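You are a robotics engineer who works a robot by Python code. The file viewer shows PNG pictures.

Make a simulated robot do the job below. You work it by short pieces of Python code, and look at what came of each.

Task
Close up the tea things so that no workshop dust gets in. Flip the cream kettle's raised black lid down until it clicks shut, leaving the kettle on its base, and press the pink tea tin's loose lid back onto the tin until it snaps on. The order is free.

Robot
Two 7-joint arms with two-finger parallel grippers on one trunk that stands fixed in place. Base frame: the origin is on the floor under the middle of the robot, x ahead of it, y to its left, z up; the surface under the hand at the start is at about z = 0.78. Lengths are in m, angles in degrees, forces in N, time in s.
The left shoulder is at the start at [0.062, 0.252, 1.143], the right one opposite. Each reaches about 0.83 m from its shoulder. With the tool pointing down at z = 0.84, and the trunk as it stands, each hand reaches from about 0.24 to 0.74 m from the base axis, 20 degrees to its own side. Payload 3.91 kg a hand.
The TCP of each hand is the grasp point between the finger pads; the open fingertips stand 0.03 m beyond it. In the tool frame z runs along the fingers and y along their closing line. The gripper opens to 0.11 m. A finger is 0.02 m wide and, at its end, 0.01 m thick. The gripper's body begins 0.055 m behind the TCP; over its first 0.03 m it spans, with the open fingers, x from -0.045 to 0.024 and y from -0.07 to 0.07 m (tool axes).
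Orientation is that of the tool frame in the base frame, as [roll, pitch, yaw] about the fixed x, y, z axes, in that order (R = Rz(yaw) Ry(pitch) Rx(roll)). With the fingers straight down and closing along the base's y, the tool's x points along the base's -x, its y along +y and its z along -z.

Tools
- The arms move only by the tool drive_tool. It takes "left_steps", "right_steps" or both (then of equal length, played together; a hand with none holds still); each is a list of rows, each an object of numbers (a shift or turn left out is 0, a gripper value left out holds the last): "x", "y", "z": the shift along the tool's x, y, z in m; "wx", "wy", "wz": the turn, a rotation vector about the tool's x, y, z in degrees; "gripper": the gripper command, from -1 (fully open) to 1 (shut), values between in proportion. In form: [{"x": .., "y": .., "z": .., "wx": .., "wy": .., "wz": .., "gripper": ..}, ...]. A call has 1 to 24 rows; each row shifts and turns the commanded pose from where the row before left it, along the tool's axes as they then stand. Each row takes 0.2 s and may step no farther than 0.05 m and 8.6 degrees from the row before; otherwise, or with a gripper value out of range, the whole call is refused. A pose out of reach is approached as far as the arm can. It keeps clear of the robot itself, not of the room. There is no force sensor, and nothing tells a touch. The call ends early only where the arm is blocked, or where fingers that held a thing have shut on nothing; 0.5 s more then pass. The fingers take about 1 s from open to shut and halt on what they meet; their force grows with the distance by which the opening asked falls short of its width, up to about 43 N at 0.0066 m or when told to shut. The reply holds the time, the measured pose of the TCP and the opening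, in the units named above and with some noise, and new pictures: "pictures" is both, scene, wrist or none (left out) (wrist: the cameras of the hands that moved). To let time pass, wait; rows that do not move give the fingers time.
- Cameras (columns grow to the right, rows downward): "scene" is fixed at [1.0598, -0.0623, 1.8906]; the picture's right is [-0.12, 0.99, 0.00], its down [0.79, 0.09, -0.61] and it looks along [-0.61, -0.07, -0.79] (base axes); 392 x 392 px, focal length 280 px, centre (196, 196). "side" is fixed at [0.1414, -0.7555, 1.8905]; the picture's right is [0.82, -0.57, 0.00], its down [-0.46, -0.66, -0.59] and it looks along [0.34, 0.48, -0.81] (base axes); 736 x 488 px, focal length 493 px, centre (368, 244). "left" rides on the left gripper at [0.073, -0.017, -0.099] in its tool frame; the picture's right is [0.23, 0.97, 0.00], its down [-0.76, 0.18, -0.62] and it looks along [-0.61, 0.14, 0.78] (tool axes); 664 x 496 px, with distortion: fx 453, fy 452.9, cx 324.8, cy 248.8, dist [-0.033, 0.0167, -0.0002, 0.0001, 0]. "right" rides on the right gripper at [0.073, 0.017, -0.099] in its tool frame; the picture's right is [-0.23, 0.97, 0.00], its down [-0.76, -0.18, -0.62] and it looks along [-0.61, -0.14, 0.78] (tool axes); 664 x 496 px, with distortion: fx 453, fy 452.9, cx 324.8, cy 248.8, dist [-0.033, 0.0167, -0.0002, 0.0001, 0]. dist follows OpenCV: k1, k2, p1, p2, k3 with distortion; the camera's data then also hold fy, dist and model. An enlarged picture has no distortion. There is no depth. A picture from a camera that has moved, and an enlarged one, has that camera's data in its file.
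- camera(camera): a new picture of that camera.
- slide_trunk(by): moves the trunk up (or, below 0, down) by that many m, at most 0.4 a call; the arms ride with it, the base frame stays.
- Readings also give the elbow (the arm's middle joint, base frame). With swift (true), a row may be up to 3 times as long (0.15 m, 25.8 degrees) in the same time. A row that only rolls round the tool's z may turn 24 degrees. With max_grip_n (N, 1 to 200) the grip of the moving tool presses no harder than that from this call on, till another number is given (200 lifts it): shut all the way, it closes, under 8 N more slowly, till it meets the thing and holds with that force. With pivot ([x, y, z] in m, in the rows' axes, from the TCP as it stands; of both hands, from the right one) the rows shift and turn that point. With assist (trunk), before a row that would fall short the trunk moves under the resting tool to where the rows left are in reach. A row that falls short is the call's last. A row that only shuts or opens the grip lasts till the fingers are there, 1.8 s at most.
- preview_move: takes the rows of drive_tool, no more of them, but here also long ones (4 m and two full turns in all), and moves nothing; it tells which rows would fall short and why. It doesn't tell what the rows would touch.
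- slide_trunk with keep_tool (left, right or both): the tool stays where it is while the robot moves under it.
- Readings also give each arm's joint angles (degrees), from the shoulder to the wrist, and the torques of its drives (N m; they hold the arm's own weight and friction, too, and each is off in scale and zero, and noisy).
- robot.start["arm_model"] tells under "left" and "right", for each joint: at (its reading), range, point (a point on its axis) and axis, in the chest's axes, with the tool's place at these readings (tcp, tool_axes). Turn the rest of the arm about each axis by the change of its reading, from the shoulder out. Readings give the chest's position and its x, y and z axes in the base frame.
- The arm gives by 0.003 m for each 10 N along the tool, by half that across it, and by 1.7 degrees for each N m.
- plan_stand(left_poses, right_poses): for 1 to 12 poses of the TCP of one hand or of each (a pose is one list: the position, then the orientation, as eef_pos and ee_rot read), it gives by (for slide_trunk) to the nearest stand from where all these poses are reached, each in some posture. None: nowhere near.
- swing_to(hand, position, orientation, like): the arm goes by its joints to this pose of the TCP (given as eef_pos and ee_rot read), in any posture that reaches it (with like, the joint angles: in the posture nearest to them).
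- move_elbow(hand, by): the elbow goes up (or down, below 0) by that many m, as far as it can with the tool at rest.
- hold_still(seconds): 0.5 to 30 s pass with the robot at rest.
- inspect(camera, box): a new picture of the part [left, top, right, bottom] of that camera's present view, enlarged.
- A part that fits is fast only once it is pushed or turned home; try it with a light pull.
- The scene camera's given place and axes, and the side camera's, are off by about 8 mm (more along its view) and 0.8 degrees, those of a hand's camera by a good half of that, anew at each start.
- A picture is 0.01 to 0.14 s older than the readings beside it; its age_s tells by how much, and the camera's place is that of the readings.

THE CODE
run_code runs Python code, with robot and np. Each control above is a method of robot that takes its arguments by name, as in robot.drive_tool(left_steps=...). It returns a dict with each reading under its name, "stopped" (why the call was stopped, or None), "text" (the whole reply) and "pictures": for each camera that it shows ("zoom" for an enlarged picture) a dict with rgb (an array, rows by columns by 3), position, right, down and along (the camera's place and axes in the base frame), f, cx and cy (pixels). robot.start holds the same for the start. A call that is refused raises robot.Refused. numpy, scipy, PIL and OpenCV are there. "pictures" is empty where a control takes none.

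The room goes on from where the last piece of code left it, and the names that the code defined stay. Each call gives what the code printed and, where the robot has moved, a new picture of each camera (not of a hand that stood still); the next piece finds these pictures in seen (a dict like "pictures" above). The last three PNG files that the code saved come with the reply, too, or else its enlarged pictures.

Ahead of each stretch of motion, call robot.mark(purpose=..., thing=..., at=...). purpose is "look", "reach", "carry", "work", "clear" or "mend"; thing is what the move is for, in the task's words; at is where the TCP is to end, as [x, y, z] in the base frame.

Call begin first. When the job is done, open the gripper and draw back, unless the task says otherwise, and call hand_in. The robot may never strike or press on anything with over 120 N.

Request:
begin()

```text
The code runs in /workdir/runs/start0.
clock: 0.0
left_eef_pos: [0.4251, 0.3439, 1.2269]
left_ee_rot: [-179.9, 0.0, -180.0]
left_gripper_width: 0.11
left_joint angles: [10.8, 134.0, 35.3, 98.5, 133.7, -94.7, 30.4]
left_joint torques: [10.13, 7.86, 6.36, -4.92, 0.13, 0.0, 0.06]
left_elbow: [0.1505, 0.4786, 1.3714]
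right_eef_pos: [0.238, -0.3601, 1.2283]
right_ee_rot: [179.9, 0.0, 180.0]
right_gripper_width: 0.1101
right_joint angles: [48.0, 113.7, 26.3, 126.0, -39.7, 110.8, -133.1]
right_joint torques: [2.21, 8.14, 3.92, -5.02, 0.05, 0.05, 0.0]
right_elbow: [0.0328, -0.5495, 1.2862]
trunk travel left (down, up): [-0.406, 0.108]
chest position: [0.0446, 0.0003, 1.1516]
chest axes: [[0.8971, -0.0002, -0.4418], [0.0002, 1.0, 0.0], [0.4418, -0.0001, 0.8971]]
at 0 s; pictures: scene, right, left, side
```

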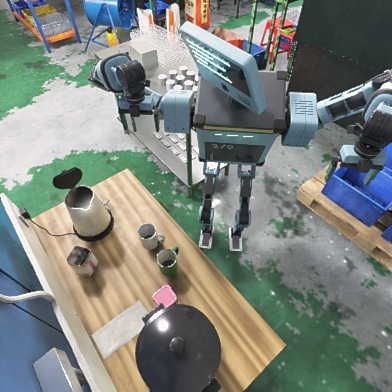

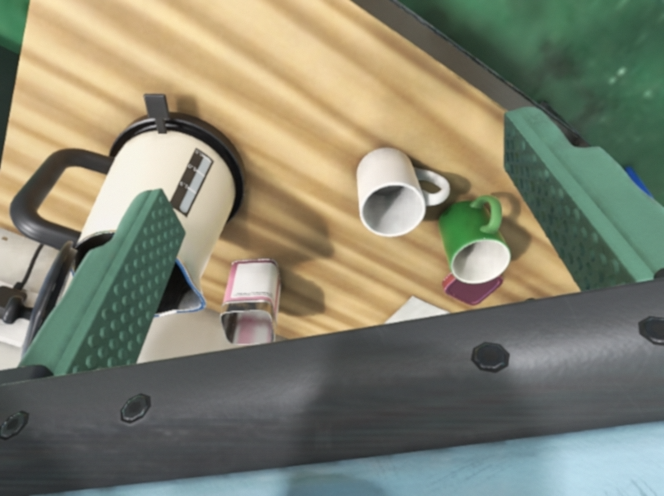

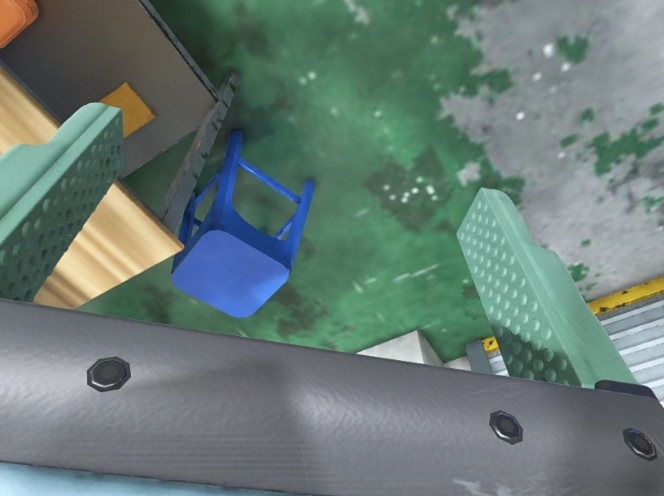

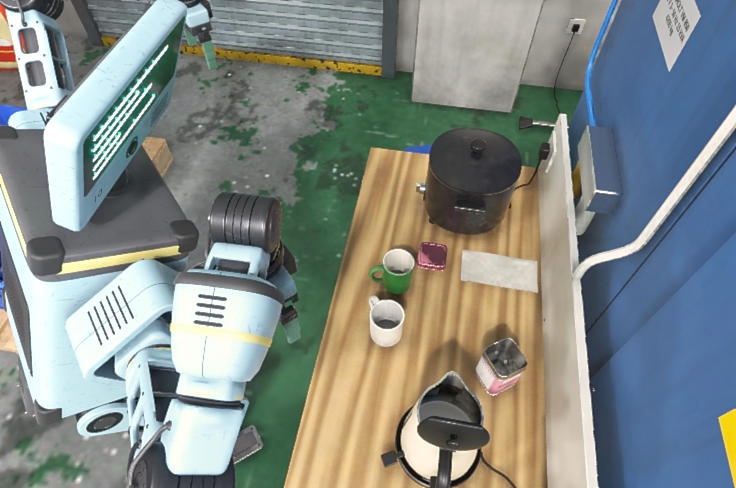

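```python
print(robot.start.keys())
print(robot.start['arm_model'])
for k,v in robot.start['pictures'].items():
    print(k,{a:b for a,b in v.items() if a!='rgb'})
from PIL import Image
Z={}
def zoom(name,cam,box):
    r=robot.inspect(camera=cam,box=box)
    p=r['pictures']['zoom']; Z[name]=p
    Image.fromarray(np.asarray(p['rgb']).astype(np.uint8)).save(name+'.png')
    print(name,p['rgb'].shape,{a:b for a,b in p.items() if a!='rgb'})
    return p
zoom('s_lid','side',[390,215,480,305])
zoom('s_tin','side',[455,320,545,410])
zoom('s_ket','side',[370,348,510,488])
```

```text
dict_keys(['stopped', 'text', 'clock', 'left_eef_pos', 'left_ee_rot', 'left_gripper_width', 'left_joint angles', 'left_joint torques', 'left_elbow', 'right_eef_pos', 'right_ee_rot', 'right_gripper_width', 'right_joint angles', 'right_joint torques', 'right_elbow', 'trunk travel left (down, up)', 'chest position', 'chest axes', 'pictures', 'arm_model'])
{'left': {'at': [10.75, 133.96, 35.33, 98.47, 133.71, -94.75, 30.36], 'range': [[-66.0, 170.0], [-23.0, 147.0], [-147.0, 147.0], [2.0, 144.0], [-164.0, 164.0], [-115.0, 115.0], [-172.0, 172.0]], 'point': [[0.02, 0.182, 0.0], [0.02, 0.252, 0.0], [0.0071, 0.3239, 0.0681], [-0.0014, 0.4795, 0.2438], [0.0702, 0.4497, 0.3112], [0.2238, 0.3446, 0.4061], [0.2481, 0.3446, 0.3568]], 'axis': [[0.0, -1.0, 0.0], [0.9824, 0.0, 0.1865], [0.1295, -0.7199, -0.6819], [0.6777, 0.5663, -0.4691], [-0.7351, 0.5031, -0.4546], [-0.4528, -0.8632, -0.2232], [-0.4421, 0.0, 0.897]], 'slides': [False, False, False, False, False, False, False], 'tcp': [0.3078, 0.3446, 0.2357], 'tool_axes': [[-0.897, -0.0007, -0.4421], [-0.0007, 1.0, -0.0003], [0.4421, 0.0, -0.897]]}, 'right': {'at': [48.02, 113.7, 26.34, 125.99, -39.71, 110.79, -133.1], 'range': [[-66.0, 170.0], [-23.0, 147.0],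 [-147.0, 147.0], [2.0, 144.0], [-164.0, 164.0], [-115.0, 115.0], [-172.0, 172.0]], 'point': [[0.02, -0.182, 0.0], [0.02, -0.252, 0.0], [-0.0098, -0.3434, 0.0268], [-0.0705, -0.5514, 0.1176], [-0.0316, -0.5034, 0.1998], [0.0553, -0.3608, 0.3253], [0.0797, -0.3608, 0.2759]], 'axis': [[0.0, -1.0, 0.0], [-0.6689, 0.0, -0.7434], [-0.2988, -0.9156, 0.2689], [-0.9068, 0.3603, 0.219], [0.4163, 0.6824, 0.6009], [-0.6548, 0.6835, -0.3226], [0.442, 0.0, -0.897]], 'slides': [False, False, False, False, False, False, False], 'tcp': [0.1393, -0.3608, 0.1548], 'tool_axes': [[-0.897, 0.0003, -0.442], [0.0002, 1.0, 0.0002], [0.442, 0.0, -0.897]]}}
scene {'position': array([ 1.0598, -0.0623,  1.8906]), 'right': array([-0.115 ,  0.9934,  0.    ]), 'down': array([ 0.7862,  0.091 , -0.6113]), 'along': array([-0.6072, -0.0703, -0.7914]), 'f': 279.7, 'cx': 196.0, 'cy': 196.0, 'age_s': 0.072}
right {'position': array([ 0.165 , -0.3446,  1.3281]), 'right': array([ 2.280e-01,  9.736e-01, -7.000e-04]), 'down': array([ 0.761 , -0.1778,  0.6239]), 'along': array([ 0.6073, -0.1427, -0.7816]), 'f': 453.0, 'cx': 324.8, 'cy': 248.8, 'fy': 452.9, 'dist': array([-0.033 ,  0.0167, -0.0002,  0.0001,  0.    ]), 'model': 'radial', 'age_s': 0.046}
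left {'position': array([0.3525, 0.3268, 1.3255]), 'right': array([-0.2276,  0.9737, -0.0016]), 'down': array([0.7618, 0.1791, 0.6226]), 'along': array([ 0.6065,  0.1405, -0.7825]), 'f': 453.0, 'cx': 324.8, 'cy': 248.8, 'fy': 452.9, 'dist': array([-0.033 ,  0.0167, -0.0002,  0.0001,  0.    ]), 'model': 'radial', 'age_s': 0.022}
side {'position': array([ 0.1414, -0.7555,  1.8905]), 'right': array([ 0.8182, -0.5749,  0.    ]), 'down': array([-0.4635, -0.6597, -0.5916]), 'along': array([ 0.3401,  0.484 , -0.8063]), 'f': 493.1, 'cx': 368.0, 'cy': 244.0, 'age_s': 0.102}
s_lid (488, 736, 3) {'position': array([ 0.1414, -0.7555,  1.8905]), 'right': array([ 0.8182, -0.5749,  0.    ]), 'down': array([-0.4635, -0.6597, -0.5916]), 'along': array([ 0.3401,  0.484 , -0.8063]), 'f': 2673.6, 'cx': 4.7, 'cy': 157.2, 'age_s': 0.102}
s_tin (488, 736, 3) {'position': array([ 0.1414, -0.7555,  1.8905]), 'right': array([ 0.8182, -0.5749,  0.    ]), 'down': array([-0.4635, -0.6597, -0.5916]), 'along': array([ 0.3401,  0.484 , -0.8063]), 'f': 2673.6, 'cx': -347.7, 'cy': -412.1, 'age_s': 0.102}
s_ket (488, 736, 3) {'position': array([ 0.1414, -0.7555,  1.8905]), 'right': array([ 0.8182, -0.5749,  0.    ]), 'down': array([-0.4635, -0.6597, -0.5916]), 'along': array([ 0.3401,  0.484 , -0.8063]), 'f': 1718.7, 'cx': 117.0, 'cy': -362.5, 'age_s': 0.102}
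at 0 s; pictures: s_lid.png, s_tin.png, s_ket.png
```

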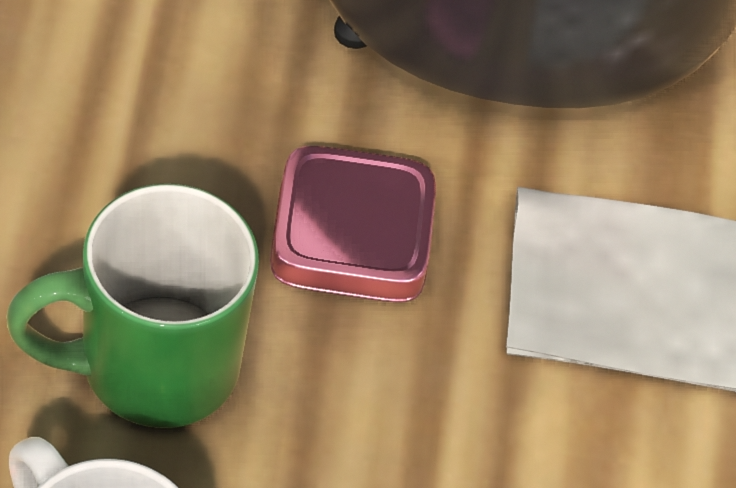

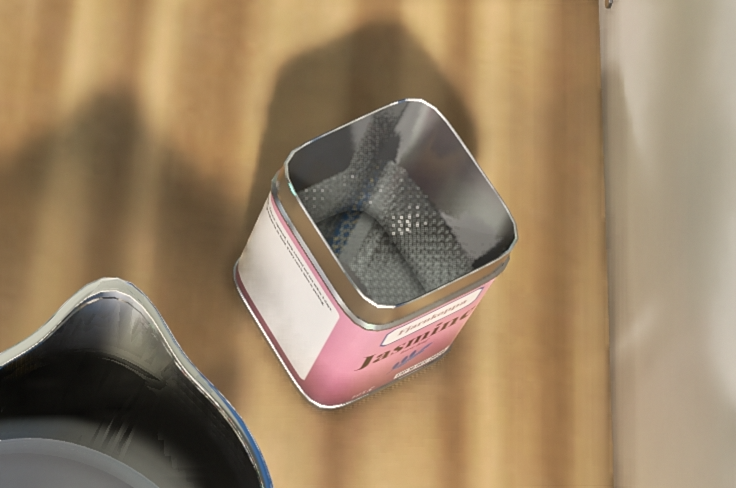

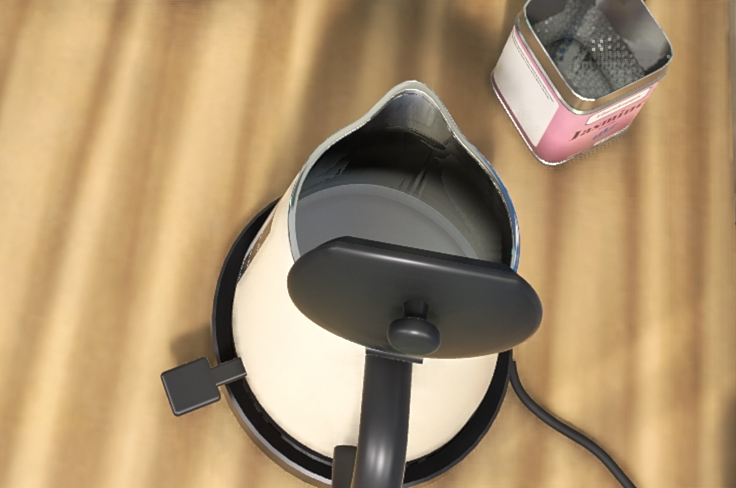

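```python
zoom('c_lid','scene',[132,263,198,329])
zoom('c_tin','scene',[50,228,116,294])
zoom('c_ket','scene',[35,155,130,250])
```

```text
c_lid (392, 392, 3) {'position': array([ 1.0598, -0.0623,  1.8906]), 'right': array([-0.115 ,  0.9934,  0.    ]), 'down': array([ 0.7862,  0.091 , -0.6113]), 'along': array([-0.6072, -0.0703, -0.7914]), 'f': 1661.4, 'cx': 380.1, 'cy': -397.9, 'age_s': 0.072}
c_tin (392, 392, 3) {'position': array([ 1.0598, -0.0623,  1.8906]), 'right': array([-0.115 ,  0.9934,  0.    ]), 'down': array([ 0.7862,  0.091 , -0.6113]), 'along': array([-0.6072, -0.0703, -0.7914]), 'f': 1661.4, 'cx': 867.2, 'cy': -190.1, 'age_s': 0.072}
c_ket (392, 392, 3) {'position': array([ 1.0598, -0.0623,  1.8906]), 'right': array([-0.115 ,  0.9934,  0.    ]), 'down': array([ 0.7862,  0.091 , -0.6113]), 'along': array([-0.6072, -0.0703, -0.7914]), 'f': 1154.2, 'cx': 664.3, 'cy': 169.2, 'age_s': 0.072}
at 0 s; pictures: c_lid.png, c_tin.png, c_ket.png
```

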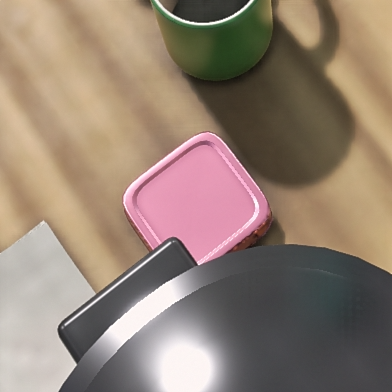

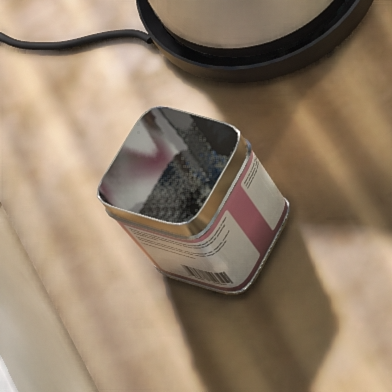

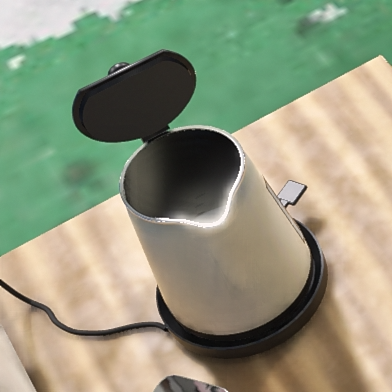

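```python
zoom('r_lid','right',[415,235,535,325])
zoom('r_tin','right',[180,245,320,350])
zoom('r_ket','right',[0,80,330,380])
```

```text
r_lid (498, 664, 3) {'position': array([ 0.165 , -0.3446,  1.3281]), 'right': array([ 2.280e-01,  9.736e-01, -7.000e-04]), 'down': array([ 0.761 , -0.1778,  0.6239]), 'along': array([ 0.6073, -0.1427, -0.7816]), 'f': 2478.6, 'cx': -494.4, 'cy': 76.8, 'age_s': 0.046}
r_tin (498, 664, 3) {'position': array([ 0.165 , -0.3446,  1.3281]), 'right': array([ 2.280e-01,  9.736e-01, -7.000e-04]), 'down': array([ 0.761 , -0.1778,  0.6239]), 'along': array([ 0.6073, -0.1427, -0.7816]), 'f': 2137.2, 'cx': 686.5, 'cy': 17.9, 'age_s': 0.046}
r_ket (498, 664, 3) {'position': array([ 0.165 , -0.3446,  1.3281]), 'right': array([ 2.280e-01,  9.736e-01, -7.000e-04]), 'down': array([ 0.761 , -0.1778,  0.6239]), 'along': array([ 0.6073, -0.1427, -0.7816]), 'f': 741.0, 'cx': 565.9, 'cy': 280.0, 'age_s': 0.046}
at 0 s; pictures: r_lid.png, r_tin.png, r_ket.png
```

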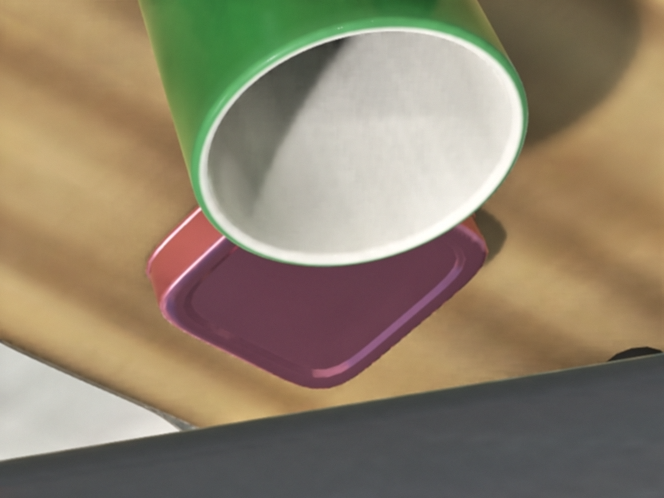

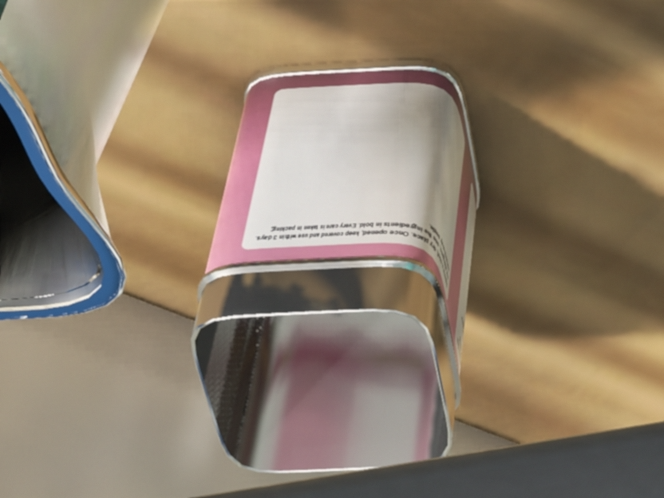

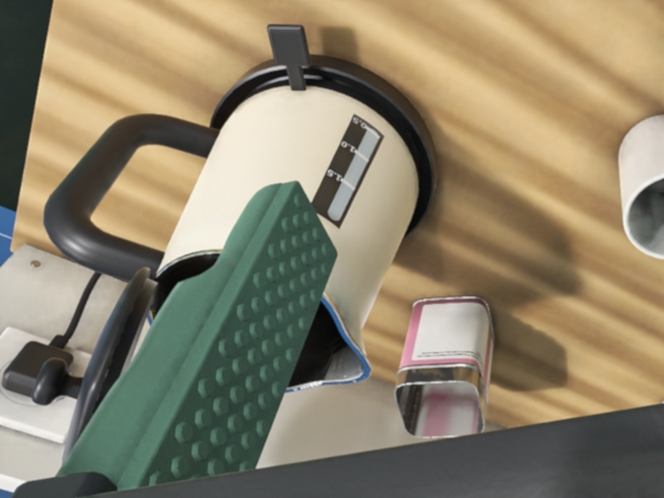

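```python
import cv2
from scipy.spatial.transform import Rotation as Rot
from scipy.optimize import least_squares
np.set_printoptions(precision=4,suppress=True,linewidth=150)
for k,v in robot.start['pictures'].items(): Z[k+'0']=v
def camR(p): return np.stack([p['right'],p['down'],p['along']],1).astype(float)
def ray(p,uv):
    if isinstance(p,str): p=Z[p]
    if p.get('dist') is not None:
        K=np.array([[p['f'],0,p['cx']],[0,p.get('fy',p['f']),p['cy']],[0,0,1.]])
        n=cv2.undistortPoints(np.array([[uv]],float),K,np.array(p['dist'],float))[0,0]
    else: n=np.array([(uv[0]-p['cx'])/p['f'],(uv[1]-p['cy'])/p['f']])
    d=camR(p)@np.array([n[0],n[1],1.]); return np.array(p['position'],float),d/np.linalg.norm(d)
def proj(p,X):
    if isinstance(p,str): p=Z[p]
    X=np.atleast_2d(X).astype(float)
    c=(X-np.array(p['position']))@camR(p)
    x=c[:,0]/c[:,2];y=c[:,1]/c[:,2]
    if p.get('dist') is not None:
        k1,k2,p1,p2,k3=p['dist'];r2=x*x+y*y;s=1+k1*r2+k2*r2*r2+k3*r2**3
        x,y=x*s+2*p1*x*y+p2*(r2+2*x*x),y*s+p1*(r2+2*y*y)+2*p2*x*y
    return np.stack([p['f']*x+p['cx'],p.get('fy',p['f'])*y+p['cy']],1)
def onz(p,uv,z):
    o,d=ray(p,uv); return o+d*(z-o[2])/d[2]
def tri(*obs):
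    A=np.zeros((3,3));b=np.zeros(3);rs=[ray(*o) for o in obs]
    for o,d in rs:
        M=np.eye(3)-np.outer(d,d);A+=M;b+=M@o
    X=np.linalg.solve(A,b)
    return X,np.array([np.linalg.norm(np.cross(X-o,d)) for o,d in rs])
print('tin top corners')
print(tri(('s_tin',(414,99)),('c_tin',(183,223)),('r_tin',(441,455))))
print(tri(('s_tin',(515,243)),('c_tin',(100,195)),('r_tin',(240,464))))
print(tri(('s_tin',(383,306)),('c_tin',(158,107)),('r_tin',(202,324))))
print(tri(('s_tin',(287,160)),('c_tin',(238,132)),('r_tin',(414,318))))
print('tin bottom')
print(tri(('s_tin',(235,270)),('c_tin',(288,205)),('r_tin',(452,76))))
print(tri(('s_tin',(323,407)),('r_tin',(252,82))))
print('lid')
print(tri(('s_lid',(275,258)),('c_lid',(207,132))))
print(tri(('s_lid',(418,279)),('c_lid',(124,197)),('r_lid',(163,310))))
print(tri(('s_lid',(298,150)),('c_lid',(269,212)),('r_lid',(486,255))))
print(tri(('s_lid',(432,170)),('r_lid',(325,387))))
print('spout',tri(('s_ket',(413,82)),('c_ket',(215,225)),('r_ket',(368,378))))
print('switch',tri(('s_ket',(190,387)),('c_ket',(292,192)),('r_ket',(289,45))))
print('knob',tri(('s_ket',(414,337)),('c_ket',(119,71))))
print('table corner', tri(('side0',(371,148)),('scene0',(287,345)),('left0',(184,247))))
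```

```text
tin top corners
(array([ 0.6707, -0.5453,  0.8833]), array([0.0026, 0.0043, 0.0035]))
(array([ 0.6594, -0.6097,  0.8822]), array([0.0019, 0.0017, 0.0025]))
(array([ 0.5955, -0.5973,  0.8832]), array([0.0045, 0.0026, 0.0029]))
(array([ 0.6069, -0.5337,  0.8852]), array([0.0032, 0.0025, 0.0037]))
tin bottom
(array([ 0.6068, -0.5324,  0.7713]), array([0.0024, 0.0019, 0.003 ]))
(array([ 0.5992, -0.5997,  0.7641]), array([0.0024, 0.0024]))
lid
(array([ 0.6774, -0.224 ,  0.7938]), array([0.0009, 0.0009]))
(array([ 0.7255, -0.2711,  0.7857]), array([0.0059, 0.0024, 0.0043]))
(array([ 0.725 , -0.1754,  0.7864]), array([0.0072, 0.0031, 0.005 ]))
(array([ 0.7927, -0.2161,  0.7627]), array([0.0028, 0.0028]))
spout (array([ 0.4824, -0.5556,  0.9871]), array([0.0021, 0.0044, 0.0026]))
switch (array([ 0.3151, -0.5826,  0.8121]), array([0.0018, 0.0018, 0.0021]))
knob (array([ 0.372 , -0.6666,  1.0716]), array([0.0024, 0.0024]))
table corner (array([0.8336, 0.2231, 0.7805]), array([0.0065, 0.0139, 0.0147]))
at 0 s; pictures: none, as the robot has not moved
```

```python
zoom('s_pot','side',[360,115,560,315])
zoom('c_pot','scene',[85,242,235,392])
zoom('r_mugs','right',[335,130,575,340])
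Image.fromarray(Z['c_pot']['rgb']).resize((784,784),Image.LANCZOS).save('c_pot.png')
```

```text
s_pot (488, 736, 3) {'position': array([ 0.1414, -0.7555,  1.8905]), 'right': array([ 0.8182, -0.5749,  0.    ]), 'down': array([-0.4635, -0.6597, -0.5916]), 'along': array([ 0.3401,  0.484 , -0.8063]), 'f': 1203.1, 'cx': 143.5, 'cy': 314.8, 'age_s': 0.102}
c_pot (392, 392, 3) {'position': array([ 1.0598, -0.0623,  1.8906]), 'right': array([-0.115 ,  0.9934,  0.    ]), 'down': array([ 0.7862,  0.091 , -0.6113]), 'along': array([-0.6072, -0.0703, -0.7914]), 'f': 731.0, 'cx': 290.1, 'cy': -120.2, 'age_s': 0.072}
r_mugs (498, 664, 3) {'position': array([ 0.165 , -0.3446,  1.3281]), 'right': array([ 0.228 ,  0.9736, -0.0007]), 'down': array([ 0.761 , -0.1778,  0.6239]), 'along': array([ 0.6073, -0.1427, -0.7816]), 'f': 1063.6, 'cx': 23.2, 'cy': 281.5, 'age_s': 0.046}
at 0 s; pictures: s_pot.png, r_mugs.png, c_pot.png
```

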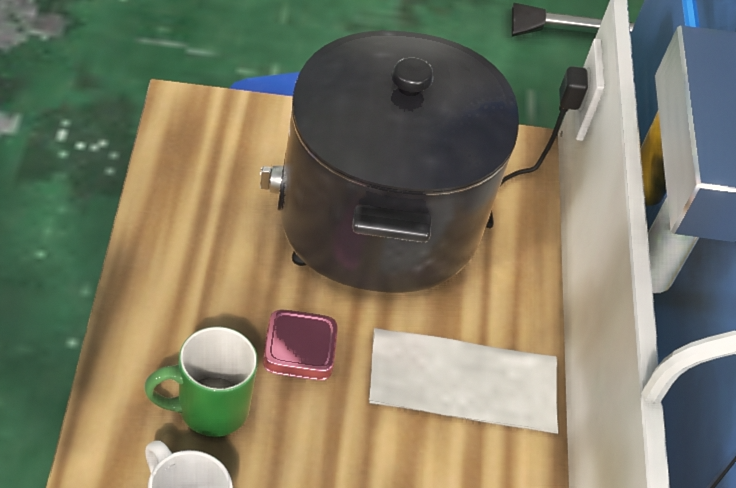

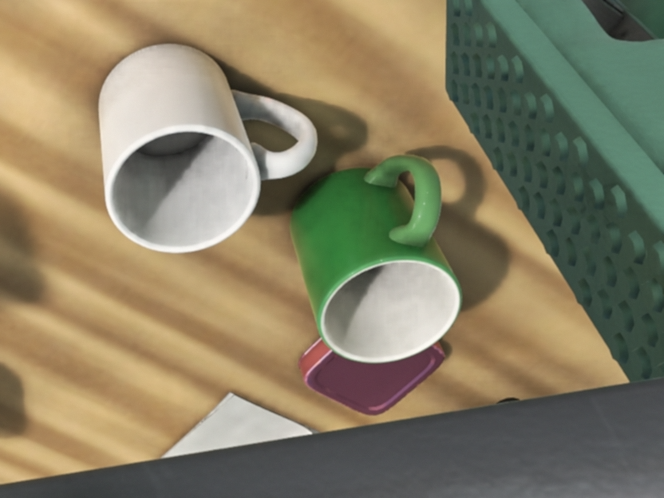

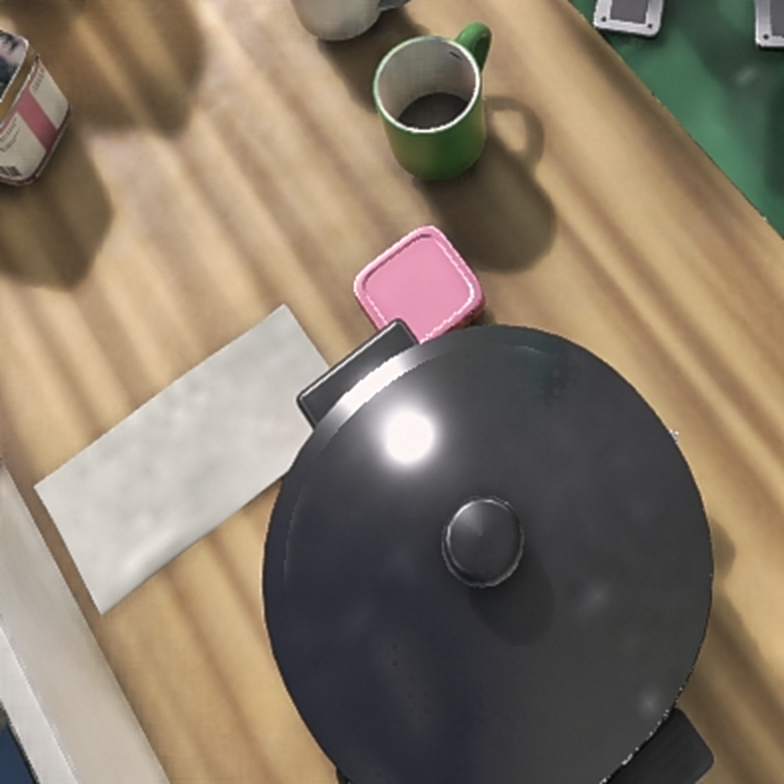

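```python
h=lambda u,v:(u/2,v/2)
print('pot knob',tri(('s_pot',(412,72)),('c_pot',h(483,538))))
print('pot handle a',tri(('s_pot',(354,228)),('c_pot',h(398,320))))
print('pot handle b',tri(('s_pot',(429,236)),('c_pot',h(298,398))))
print('green',tri(('s_pot',(218,359)),('c_pot',h(429,84)),('r_mugs',(391,311))))
print('paper',tri(('s_pot',(369,402)),('c_pot',h(285,305)),('r_mugs',(231,393))))
print('paper2',tri(('s_pot',(557,433)),('c_pot',h(35,487))))
print('paper3',tri(('s_pot',(556,356)),('c_pot',h(102,613))))
print('white',tri(('side0',(387,314)),('scene0',(146,231)),('r_mugs',(182,188))))
print('corner',tri(('s_pot',(151,80)),('scene0',(287,345)),('left0',(184,247))))
for z in (0.95,1.0,1.05):
    print(z,[onz('s_pot',uv,z) for uv in [(293,110),(518,120),(410,193)]],[onz('c_pot',h(*uv),z) for uv in [(263,580),(712,560),(490,325)]])
for yaw in (180-45,180+45,180):
    print(yaw,robot.plan_stand(right_poses=[[0.725,-0.224,0.805,180,0,yaw],[0.725,-0.224,0.95,180,0,yaw],[0.633,-0.571,0.90,180,0,170],[0.633,-0.571,0.98,180,0,170]])['text'])
```

```text
pot knob (array([ 0.9206, -0.1333,  1.0199]), array([0.0032, 0.0032]))
pot handle a (array([ 0.7887, -0.2128,  0.9321]), array([0.0021, 0.0021]))
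pot handle b (array([ 0.8432, -0.2659,  0.9338]), array([0.0032, 0.0032]))
green (array([ 0.5974, -0.231 ,  0.8668]), array([0.0056, 0.0022, 0.0043]))
paper (array([ 0.7421, -0.3225,  0.7693]), array([0.0057, 0.002 , 0.0045]))
paper2 (array([ 0.8843, -0.4675,  0.773 ]), array([0.0021, 0.0021]))
paper3 (array([ 0.9542, -0.3969,  0.7764]), array([0.0032, 0.0032]))
white (array([ 0.4863, -0.3364,  0.8705]), array([0.0055, 0.0038, 0.0061]))
corner (array([0.8336, 0.2231, 0.781 ]), array([0.0068, 0.0137, 0.0149]))
0.95 [array([ 0.8354, -0.0559,  0.95  ]), array([ 1.0281, -0.2103,  0.95  ]), array([ 0.8574, -0.222 ,  0.95  ])] [array([ 0.9428, -0.257 ,  0.95  ]), array([ 0.9035, -0.0046,  0.95  ]), array([ 0.7889, -0.1505,  0.95  ])]
1.0 [array([ 0.7985, -0.0931,  1.    ]), array([ 0.9809, -0.2393,  1.    ]), array([ 0.8194, -0.2503,  1.    ])] [array([ 0.949 , -0.2466,  1.    ]), array([ 0.9118, -0.0077,  1.    ]), array([ 0.8033, -0.1458,  1.    ])]
1.05 [array([ 0.7616, -0.1303,  1.05  ]), array([ 0.9338, -0.2683,  1.05  ]), array([ 0.7813, -0.2787,  1.05  ])] [array([ 0.9553, -0.2363,  1.05  ]), array([ 0.9201, -0.0107,  1.05  ]), array([ 0.8177, -0.1411,  1.05  ])]
135 by: None
225 by: None
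180 by: None
at 0 s; pictures: scene, side
```

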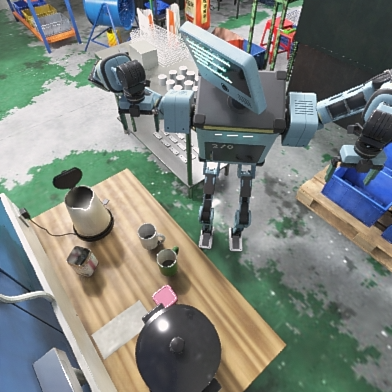

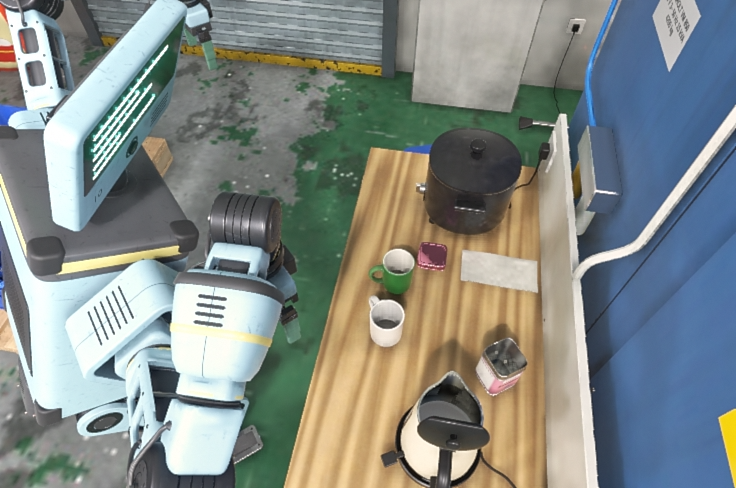

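```python
def Rtool(head,lean,side=0):
    # head: heading of camera-forward (-x tool) ; lean: fingertips lean forward
    R0=np.array([[-1,0,0],[0,1,0],[0,0,-1.]])
    return Rot.from_euler('z',head,degrees=True).as_matrix()@Rot.from_euler('y',-lean,degrees=True).as_matrix()@Rot.from_euler('x',side,degrees=True).as_matrix()@R0
def rpy(R): return Rot.from_matrix(R).as_euler('xyz',degrees=True)
def Rm(e): return Rot.from_euler('xyz',e,degrees=True).as_matrix()
print(Rtool(0,20)[:,2])
for nm,P,hs in (('lid',[0.725,-0.224,0.803],(-45,45)),('tin',[0.633,-0.571,0.90],(-10,))):
    for hd in hs:
        for ln in (0,10,15,20,25):
            r=robot.plan_stand(right_poses=[list(P)+[float(a) for a in rpy(Rtool(hd,ln))]])
            print(nm,hd,ln,r['text'])
```

```text
[ 0.342   0.     -0.9397]
lid -45 0 by: None
lid -45 10 by: -0.3
lid -45 15 by: -0.3
lid -45 20 by: -0.3
lid -45 25 by: -0.3
lid 45 0 by: None
lid 45 10 by: -0.3
lid 45 15 by: -0.3
lid 45 20 by: -0.3
lid 45 25 by: -0.3
tin -10 0 by: None
tin -10 10 by: -0.1
tin -10 15 by: -0.1
tin -10 20 by: -0.1
tin -10 25 by: -0.1
at 0 s; pictures: scene, side
```

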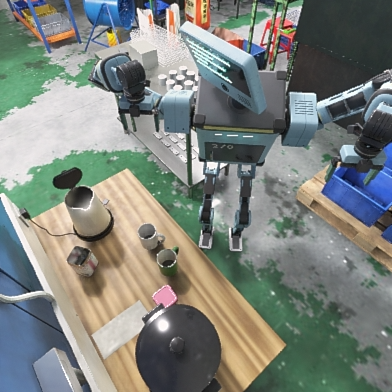

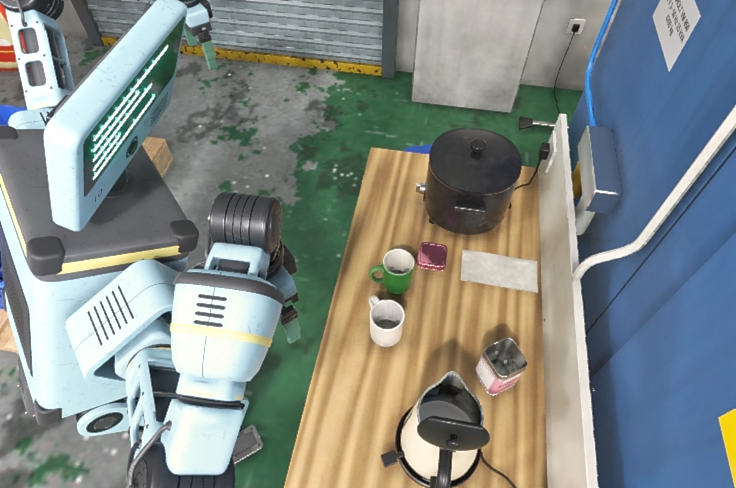

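```python
for z in (0.803,0.9,1.0):
  out=[]
  for x in (0.66,0.68,0.69,0.70,0.71,0.72,0.73,0.74,0.76):
    r=robot.plan_stand(right_poses=[[x,-0.224,z]+[float(a) for a in rpy(Rtool(-45,0))]])
    out.append((x,r['text']))
  print(z,out)
for ln in (10,15,20,25,30,35):
    ps=[[0.725,-0.224,0.803]+[float(a) for a in rpy(Rtool(-45,ln))],[0.725,-0.224,0.92]+[float(a) for a in rpy(Rtool(-45,ln))],[0.633,-0.571,0.89]+[float(a) for a in rpy(Rtool(-10,ln))],[0.633,-0.571,0.96]+[float(a) for a in rpy(Rtool(-10,ln))]]
    print(ln,robot.plan_stand(right_poses=ps)['text'])
AM=robot.start['arm_model']
def fk(q,side='right',allp=False):
    m=AM[side];R=np.eye(3);t=np.zeros(3);pts=[]
    for i in range(7):
        p=np.array(m['point'][i]);a=np.array(m['axis'][i]);a=a/np.linalg.norm(a)
        pts.append(R@p+t)
        Ri=Rot.from_rotvec(a*np.radians(q[i]-m['at'][i])).as_matrix()
        t=t+R@(p-Ri@p);R=R@Ri
    P=R@np.array(m['tcp'])+t;T=R@np.array(m['tool_axes']).T
    return (P,T,np.array(pts)) if allp else (P,T)
C=np.array(robot.start['chest axes']).T;cp=np.array(robot.start['chest position'])
P,T,pts=fk(robot.start['right_joint angles'],allp=True)
print(C@P+cp,C@T,pts@C.T+cp)
for q4 in (2,10,20,30,40):
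    q=list(AM['right']['at']);q[3]=q4
    pts=fk(q,allp=True)[2];print(q4,np.linalg.norm(pts[5]-pts[1]))
```

```text
0.803 [(0.66, 'by: -0.3'), (0.68, 'by: -0.3'), (0.69, 'by: -0.3'), (0.7, 'by: -0.3'), (0.71, 'by: -0.3'), (0.72, 'by: -0.3'), (0.73, 'by: None'), (0.74, 'by: None'), (0.76, 'by: None')]
0.9 [(0.66, 'by: -0.1'), (0.68, 'by: -0.1'), (0.69, 'by: -0.2'), (0.7, 'by: None'), (0.71, 'by: None'), (0.72, 'by: None'), (0.73, 'by: None'), (0.74, 'by: None'), (0.76, 'by: None')]
1.0 [(0.66, 'by: 0.0'), (0.68, 'by: None'), (0.69, 'by: None'), (0.7, 'by: None'), (0.71, 'by: None'), (0.72, 'by: None'), (0.73, 'by: None'), (0.74, 'by: None'), (0.76, 'by: None')]
10 by: None
15 by: None
20 by: -0.2
25 by: -0.2
30 by: -0.2
35 by: -0.2
[ 0.2379 -0.3606  1.2287] [[-1.      0.0006 -0.0011]
 [ 0.0006  1.     -0.    ]
 [ 0.0011  0.0001 -1.    ]] [[ 0.0625 -0.1817  1.1428]
 [ 0.0625 -0.2517  1.1428]
 [ 0.0476 -0.3431  1.18  ]
 [ 0.0333 -0.5511  1.2882]
 [ 0.1046 -0.5031  1.3447]
 [ 0.2381 -0.3606  1.4188]
 [ 0.2381 -0.3606  1.3637]]
2 0.6409924297988361
10 0.6428394329037787
20 0.6407513391227856
30 0.6337945057812641
40 0.6220221384580251
at 0 s; pictures: scene, side
```

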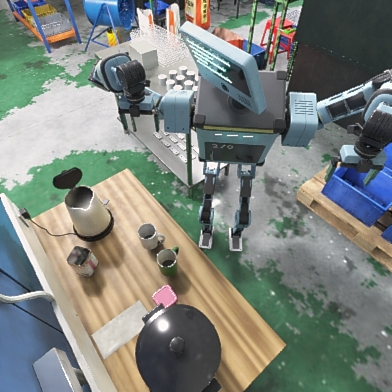

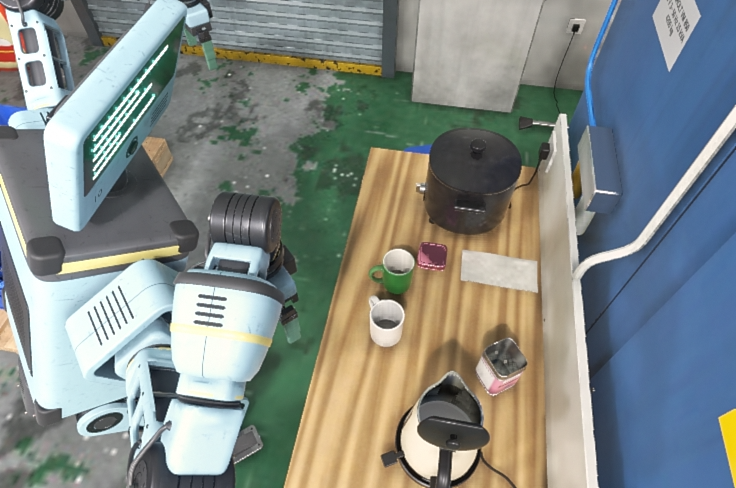

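```python
def zoom(name,cam,box,up=1):
    r=robot.inspect(camera=cam,box=box)
    p=r['pictures']['zoom']; p['cam']=cam; Z[name]=p
    im=Image.fromarray(np.asarray(p['rgb']).astype(np.uint8))
    if up!=1: im=im.resize((im.width*up,im.height*up),Image.LANCZOS)
    im.save(name+'.png')
    return p
for k in Z:
    Z[k]['cam']={'s_':'side','c_':'scene','r_':'right'}.get(k[:2],k[:-1])
zoom('c_k2','scene',[45,160,111,226],2)
zoom('s_k2','side',[395,368,515,488])
zoom('r_k2','right',[0,190,220,390])
```

```text
at 0 s; pictures: c_k2.png, s_k2.png, r_k2.png
```

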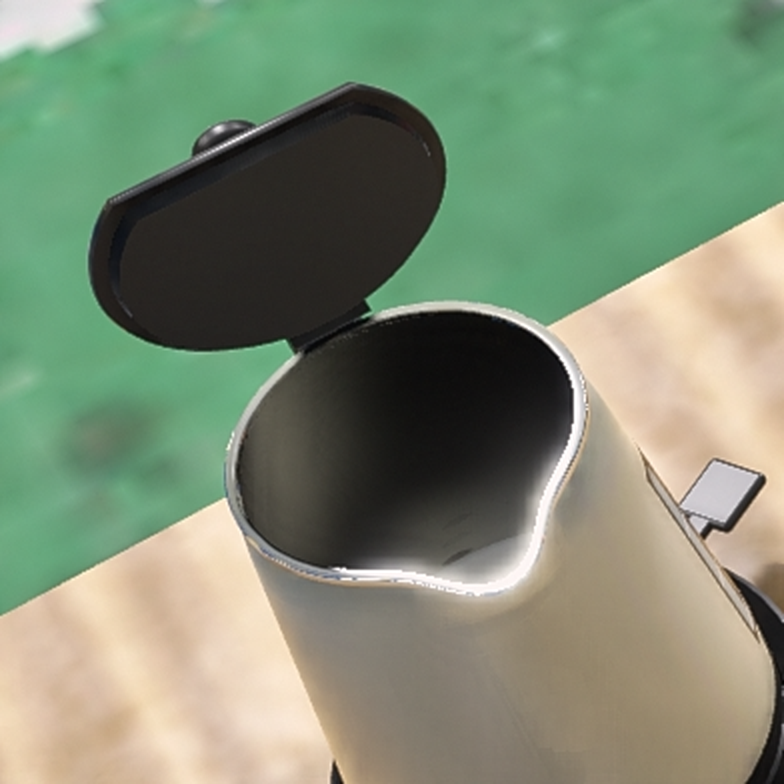

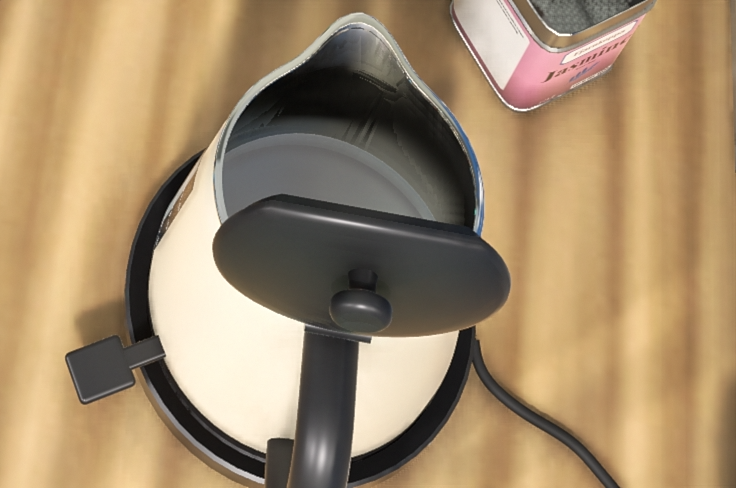

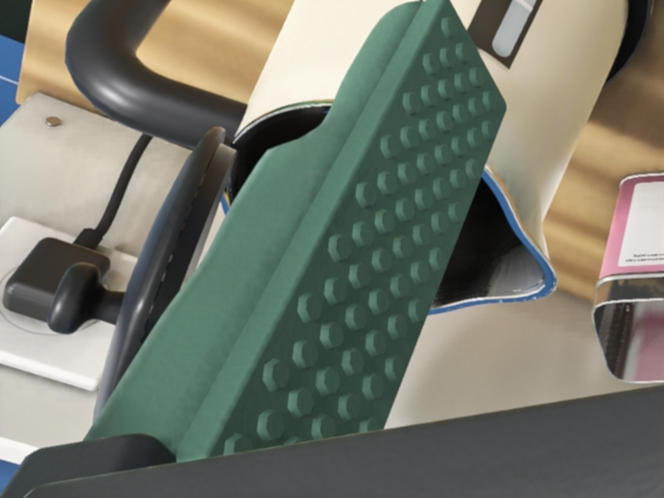

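```python
CORR={c:np.zeros(6) for c in ('side','scene','right','left')}
def cc(p,corr=None):
    if isinstance(p,str): p=Z[p]
    c=(corr or CORR)[p['cam']]
    R=camR(p);U,_,Vt=np.linalg.svd(R);R=U@Vt
    q=dict(p);q['position']=np.array(p['position'])+R@c[:3]
    R2=R@Rot.from_rotvec(c[3:]).as_matrix();q['right'],q['down'],q['along']=R2.T
    return q
PTS={
't1':[('s_tin',(414,99)),('c_tin',(183,223)),('r_tin',(441,455))],
't2':[('s_tin',(515,243)),('c_tin',(100,195)),('r_tin',(240,464))],
't3':[('s_tin',(383,306)),('c_tin',(158,107)),('r_tin',(202,324))],
't4':[('s_tin',(287,160)),('c_tin',(238,132)),('r_tin',(414,318))],
'sw':[('s_k2',(100,369)),('c_k2',h(722,489)),('r_ket',(289,45))],
'green':[('s_lid',(170,255)),('c_pot',h(429,84)),('r_lid',(362,145))],
'paper':[('s_lid',(507,353)),('c_lid',(44,221)),('r_mugs',(231,393))],
'paper2':[('s_pot',(557,433)),('c_pot',h(35,487))],
'paper3':[('s_pot',(556,356)),('c_pot',h(102,613))],
'klL':[('s_k2',(276,195)),('c_k2',h(353,83))],
'klR':[('s_k2',(470,227)),('c_k2',h(108,202))],
'spout':[('s_k2',(361,14)),('c_k2',h(503,588)),('r_k2',(552,293))],
'knob':[('s_k2',(360,312)),('r_k2',(74,299)),('c_k2',h(226,146))],
}
cams=['side','scene','right'];names=list(PTS)
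def res(x):
    corr={c:x[6*i:6*i+6] for i,c in enumerate(cams)};r=[]
    for i,c in enumerate(cams):
        s=0.55 if c=='right' else 1
        r+=list(corr[c][:3]/(np.array([.005,.005,.008])*s))+list(corr[c][3:]/np.radians(0.5*s))
    for j,n in enumerate(names):
        X=x[18+3*j:21+3*j]
        for pn,uv in PTS[n]:
            p=cc(pn,corr);d=np.linalg.norm(X-p['position'])
            r+=list((proj(p,X)[0]-uv)*d/p['f']/0.001)
    return np.array(r)
x0=np.concatenate([np.zeros(18)]+[tri(*PTS[n])[0] for n in names])
s=least_squares(res,x0,x_scale=0.005,loss='soft_l1')
for i,c in enumerate(cams): CORR[c]=s.x[6*i:6*i+6];print(c,CORR[c][:3],np.degrees(CORR[c][3:]))
for j,n in enumerate(names): print(n,*tri(*[(cc(a),b) for a,b in PTS[n]]))
print(s.cost)
print('hinge',tri((cc('s_k2'),(371,341)),(cc('c_k2'),h(289,341))))
rim_s=[(215,190),(222,140),(244,98),(484,205),(475,155),(450,112)]
rim_c=[h(*a) for a in [(226,470),(243,412),(280,367),(400,307),(470,303),(540,322),(585,385),(232,510)]]
for z in (0.975,0.985,0.995):
  for nm,rim in (('s_k2',rim_s),('c_k2',rim_c)):
    P=np.array([onz(cc(nm),uv,z) for uv in rim])[:,:2]
    f=least_squares(lambda c:np.linalg.norm(P-c[:2],axis=1)-c[2],[.42,-.61,.06]);print(z,nm,f.x)
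```

```text
side [ 0.0055 -0.0027 -0.0005] [-0.2671 -0.4799 -0.0711]
scene [0.0014 0.0004 0.0082] [-0.2378  0.0149  0.41  ]
right [-0.0004 -0.0006 -0.0017] [-0.2246  0.0466  0.5472]
t1 [ 0.669  -0.5446  0.8836] [0.0028 0.0029 0.0005]
t2 [ 0.6574 -0.6089  0.8823] [0.0007 0.0008 0.0005]
t3 [ 0.5941 -0.5965  0.8825] [0.0031 0.0031 0.0003]
t4 [ 0.6056 -0.5329  0.8847] [0.0008 0.0003 0.0007]
sw [ 0.3138 -0.5815  0.8088] [0.0002 0.0002 0.0003]
green [ 0.5976 -0.2302  0.8661] [0.0004 0.0002 0.0002]
paper [ 0.7407 -0.3229  0.7703] [0.0001 0.     0.0001]
paper2 [ 0.8813 -0.4669  0.7693] [0.0003 0.0003]
paper3 [ 0.9511 -0.3964  0.7725] [0.0002 0.0002]
klL [ 0.3638 -0.6144  1.0938] [0.0012 0.0012]
klR [ 0.4201 -0.6696  1.0938] [0.0022 0.0022]
spout [ 0.4816 -0.5546  0.9854] [0.0018 0.0014 0.0006]
knob [ 0.371  -0.6642  1.0659] [0.0004 0.0005 0.0001]
24.224128962118762
hinge (array([ 0.3886, -0.6668,  0.9841]), array([0.0003, 0.0003]))
0.975 s_k2 [ 0.4263 -0.6103  0.0604]
0.975 c_k2 [ 0.418  -0.6157  0.0605]
0.985 s_k2 [ 0.4233 -0.6119  0.0598]
0.985 c_k2 [ 0.425  -0.6096  0.0599]
0.995 s_k2 [ 0.4202 -0.6135  0.0591]
0.995 c_k2 [ 0.432  -0.6035  0.0592]
at 0 s; pictures: none, as the robot has not moved
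```

```python
zoom('c_rh','scene',[100,55,180,135],2)
zoom('c_lh','scene',[312,115,392,195],2)
zoom('s_lh','side',[160,0,250,82])
print(proj('scene0',[robot.start['right_eef_pos'],robot.start['left_eef_pos'],Z['right0']['position'],Z['left0']['position']]))
rim=[(83,255),(257,255),(170,184),(170,327),(108,205),(230,307),(232,205),(110,305)]
P=np.array([onz(cc('s_lid'),uv,0.866) for uv in rim])[:,:2]
print(least_squares(lambda c:np.linalg.norm(P-c[:2],axis=1)-c[2],[.6,-.23,.04]).x)
```

```text
[[142.0659 124.1151]
 [347.096  178.1424]
 [146.7538  89.1151]
 [350.077  138.2956]]
[ 0.5983 -0.23    0.0399]
at 0 s; pictures: c_rh.png, c_lh.png, s_lh.png
```

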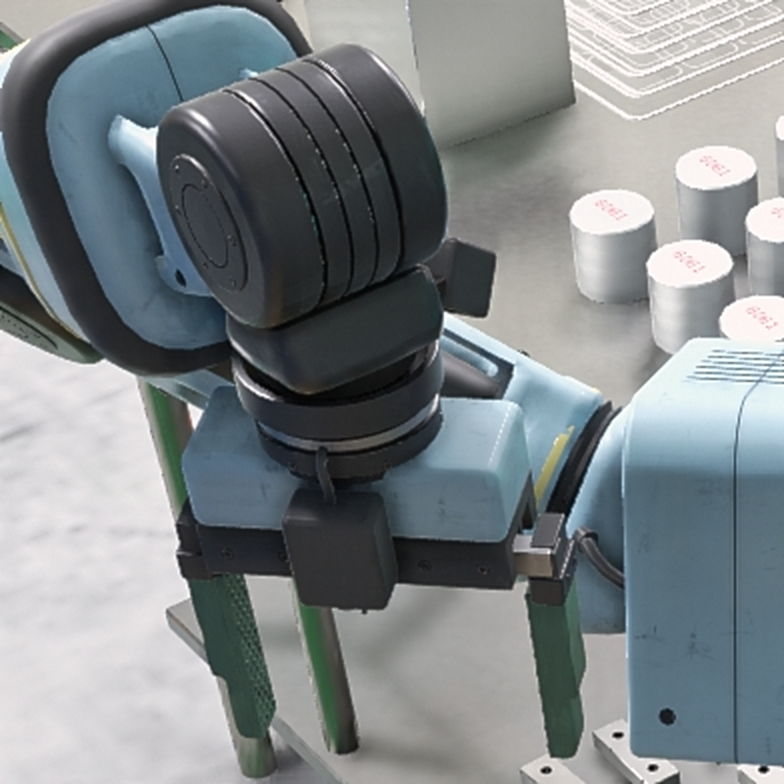

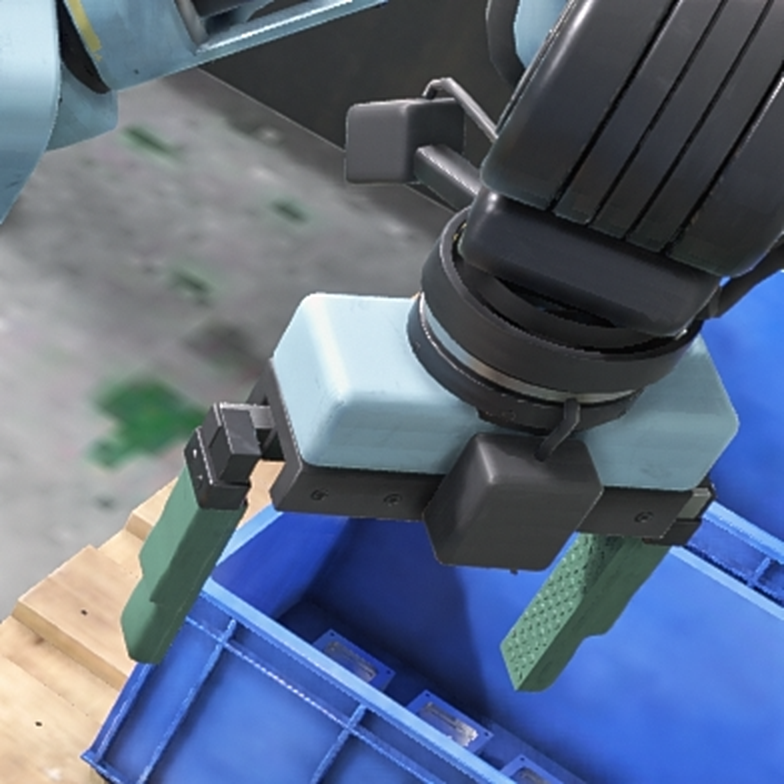

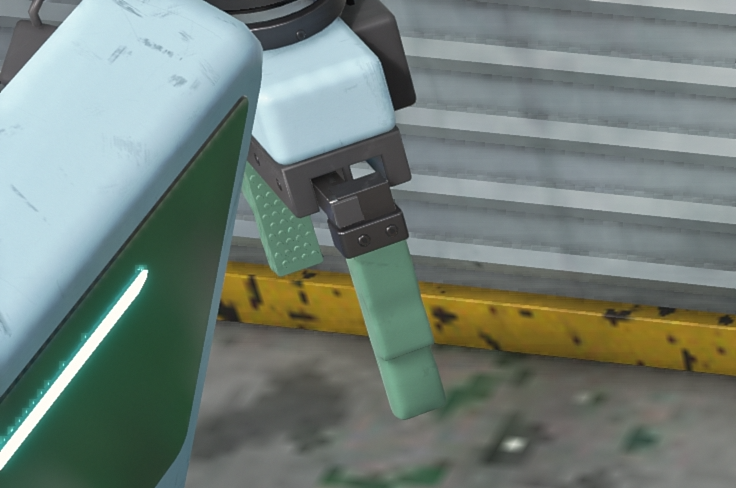

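```python
from scipy.spatial.transform import Slerp
last=robot.start
CMD=[np.array(last['right_eef_pos'],float),Rm(last['right_ee_rot'])]
LOG=[]
def gcmd(w): return float(np.clip(1-2*w/0.11,-1,1))
def rows_for(poses,start=None):
    P,R=start or CMD;rows=[]
    for ps in poses:
        P2,R2=np.array(ps[0],float),ps[1]
        d=R.T@(P2-P);w=np.degrees(Rot.from_matrix(R.T@R2).as_rotvec())
        row=dict(x=float(d[0]),y=float(d[1]),z=float(d[2]),wx=float(w[0]),wy=float(w[1]),wz=float(w[2]))
        if len(ps)>2 and ps[2] is not None: row['gripper']=float(ps[2])
        rows.append(row);P,R=P2,R2
    return rows
def ease(n,a=0.25):
    t=np.linspace(0,1,2001);v=np.minimum(1,np.minimum(t,1-t)/a+0.15);s=np.cumsum(v);s=(s-s[0])/(s[-1]-s[0])
    return np.interp(np.arange(1,n+1)/n,t,s)
def line(P2,R2,n,g=None,start=None,a=0.25):
    P,R=start or CMD;sl=Slerp([0,1],Rot.from_matrix([R,R2]))
    return [(P+(np.array(P2)-P)*s,sl(min(s,1)).as_matrix(),g) for s in ease(n,a)]
def show(r):
    P=np.array(r['right_eef_pos']);R=Rm(r['right_ee_rot'])
    print('stopped',r['stopped'],'t',r['clock'],'P',P,'dP mm',(P-CMD[0])*1000,'dR',np.degrees(Rot.from_matrix(R@CMD[1].T).as_rotvec()),'w',r['right_gripper_width'])
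    print('  q',r['right_joint angles'],'tau',r['right_joint torques'],'elbow',r['right_elbow'],'chest',r['chest position'])
def go(poses,**kw):
    global last
    r=robot.drive_tool(right_steps=rows_for(poses),**kw)
    CMD[0],CMD[1]=np.array(poses[-1][0],float),poses[-1][1]
    last=r;LOG.append(r);show(r)
    if r['stopped']: print(r['text'])
    return r
KU=np.array([np.cos(np.radians(45)),np.sin(np.radians(45)),0]);UP=np.array([0,0,1.])
KH=np.array([0.4235,-0.611,0.985])-0.062*KU
RK=Rtool(-135,0)
def ktcp(a,r=0.094): return KH+r*(np.cos(np.radians(a))*KU+np.sin(np.radians(a))*UP)-0.01*KU+0.03*UP
PA=KH-0.04*KU+0.175*UP
path=line(PA,RK,21,gcmd(0.046),a=0.2)
print(max(np.linalg.norm([r['wx'],r['wy'],r['wz']]) for r in rows_for(path)),PA)
print(robot.preview_move(right_steps=rows_for(path[2::3]+[(ktcp(a),RK) for a in (100,75,50,25,0)]+[(ktcp(0)+0.08*UP,RK),([0.70,-0.22,1.02],Rtool(-225,-15))]))['text'])
def ik(P,R,q0,C,cp):
    Pc=C.T@(P-cp);Rc=C.T@R;rg=np.array(AM['right']['range'])
    def f(q):
        p,T=fk(q);return np.concatenate([(p-Pc)*1000,np.degrees(Rot.from_matrix(T@Rc.T).as_rotvec())*3,(q-q0)*0.05])
    s=least_squares(f,np.clip(q0,rg[:,0]+.01,rg[:,1]-.01),bounds=(rg[:,0],rg[:,1]));return s.x,np.linalg.norm(s.fun[:6])
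q=np.array(last['right_joint angles'])
for i,ps in enumerate(path+[(ktcp(a),RK) for a in (100,75,50,25,0)]):
    q,e=ik(ps[0],ps[1],q,C,cp)
    if i%5==0: print(q.round(0),round(e,2),C@fk(q,allp=True)[2][3]+cp)
```

```text
7.514403611003033 [ 0.3514 -0.6831  1.16  ]
right hand would fall short: row 14 (row 14: joint 2 at its end (1 is at the shoulder); short by 0.076 m and 15.0 degrees; another posture of the arm reaches the last pose; with assist the robot looks for a place from which the rows are in reach)
[  49.  113.   25.  126.  -41.  111. -132.] 0.0 [ 0.0334 -0.5528  1.2848]
[  60.  110.    6.  118.  -53.  115. -114.] 0.01 [ 0.0241 -0.5642  1.2547]
[ 62. 112.  -8. 105. -64. 112. -97.] 0.0 [ 0.0176 -0.5627  1.2566]
[ 49. 113.  -9.  87. -69. 106. -78.] 0.01 [ 0.0415 -0.5602  1.2696]
[ 32. 114.  -3.  70. -68. 101. -65.] 0.0 [ 0.0789 -0.5555  1.2809]
[  6. 114.   6.  85. -66.  77. -48.] 0.01 [ 0.1381 -0.555   1.261 ]
at 0 s; pictures: scene, side
```

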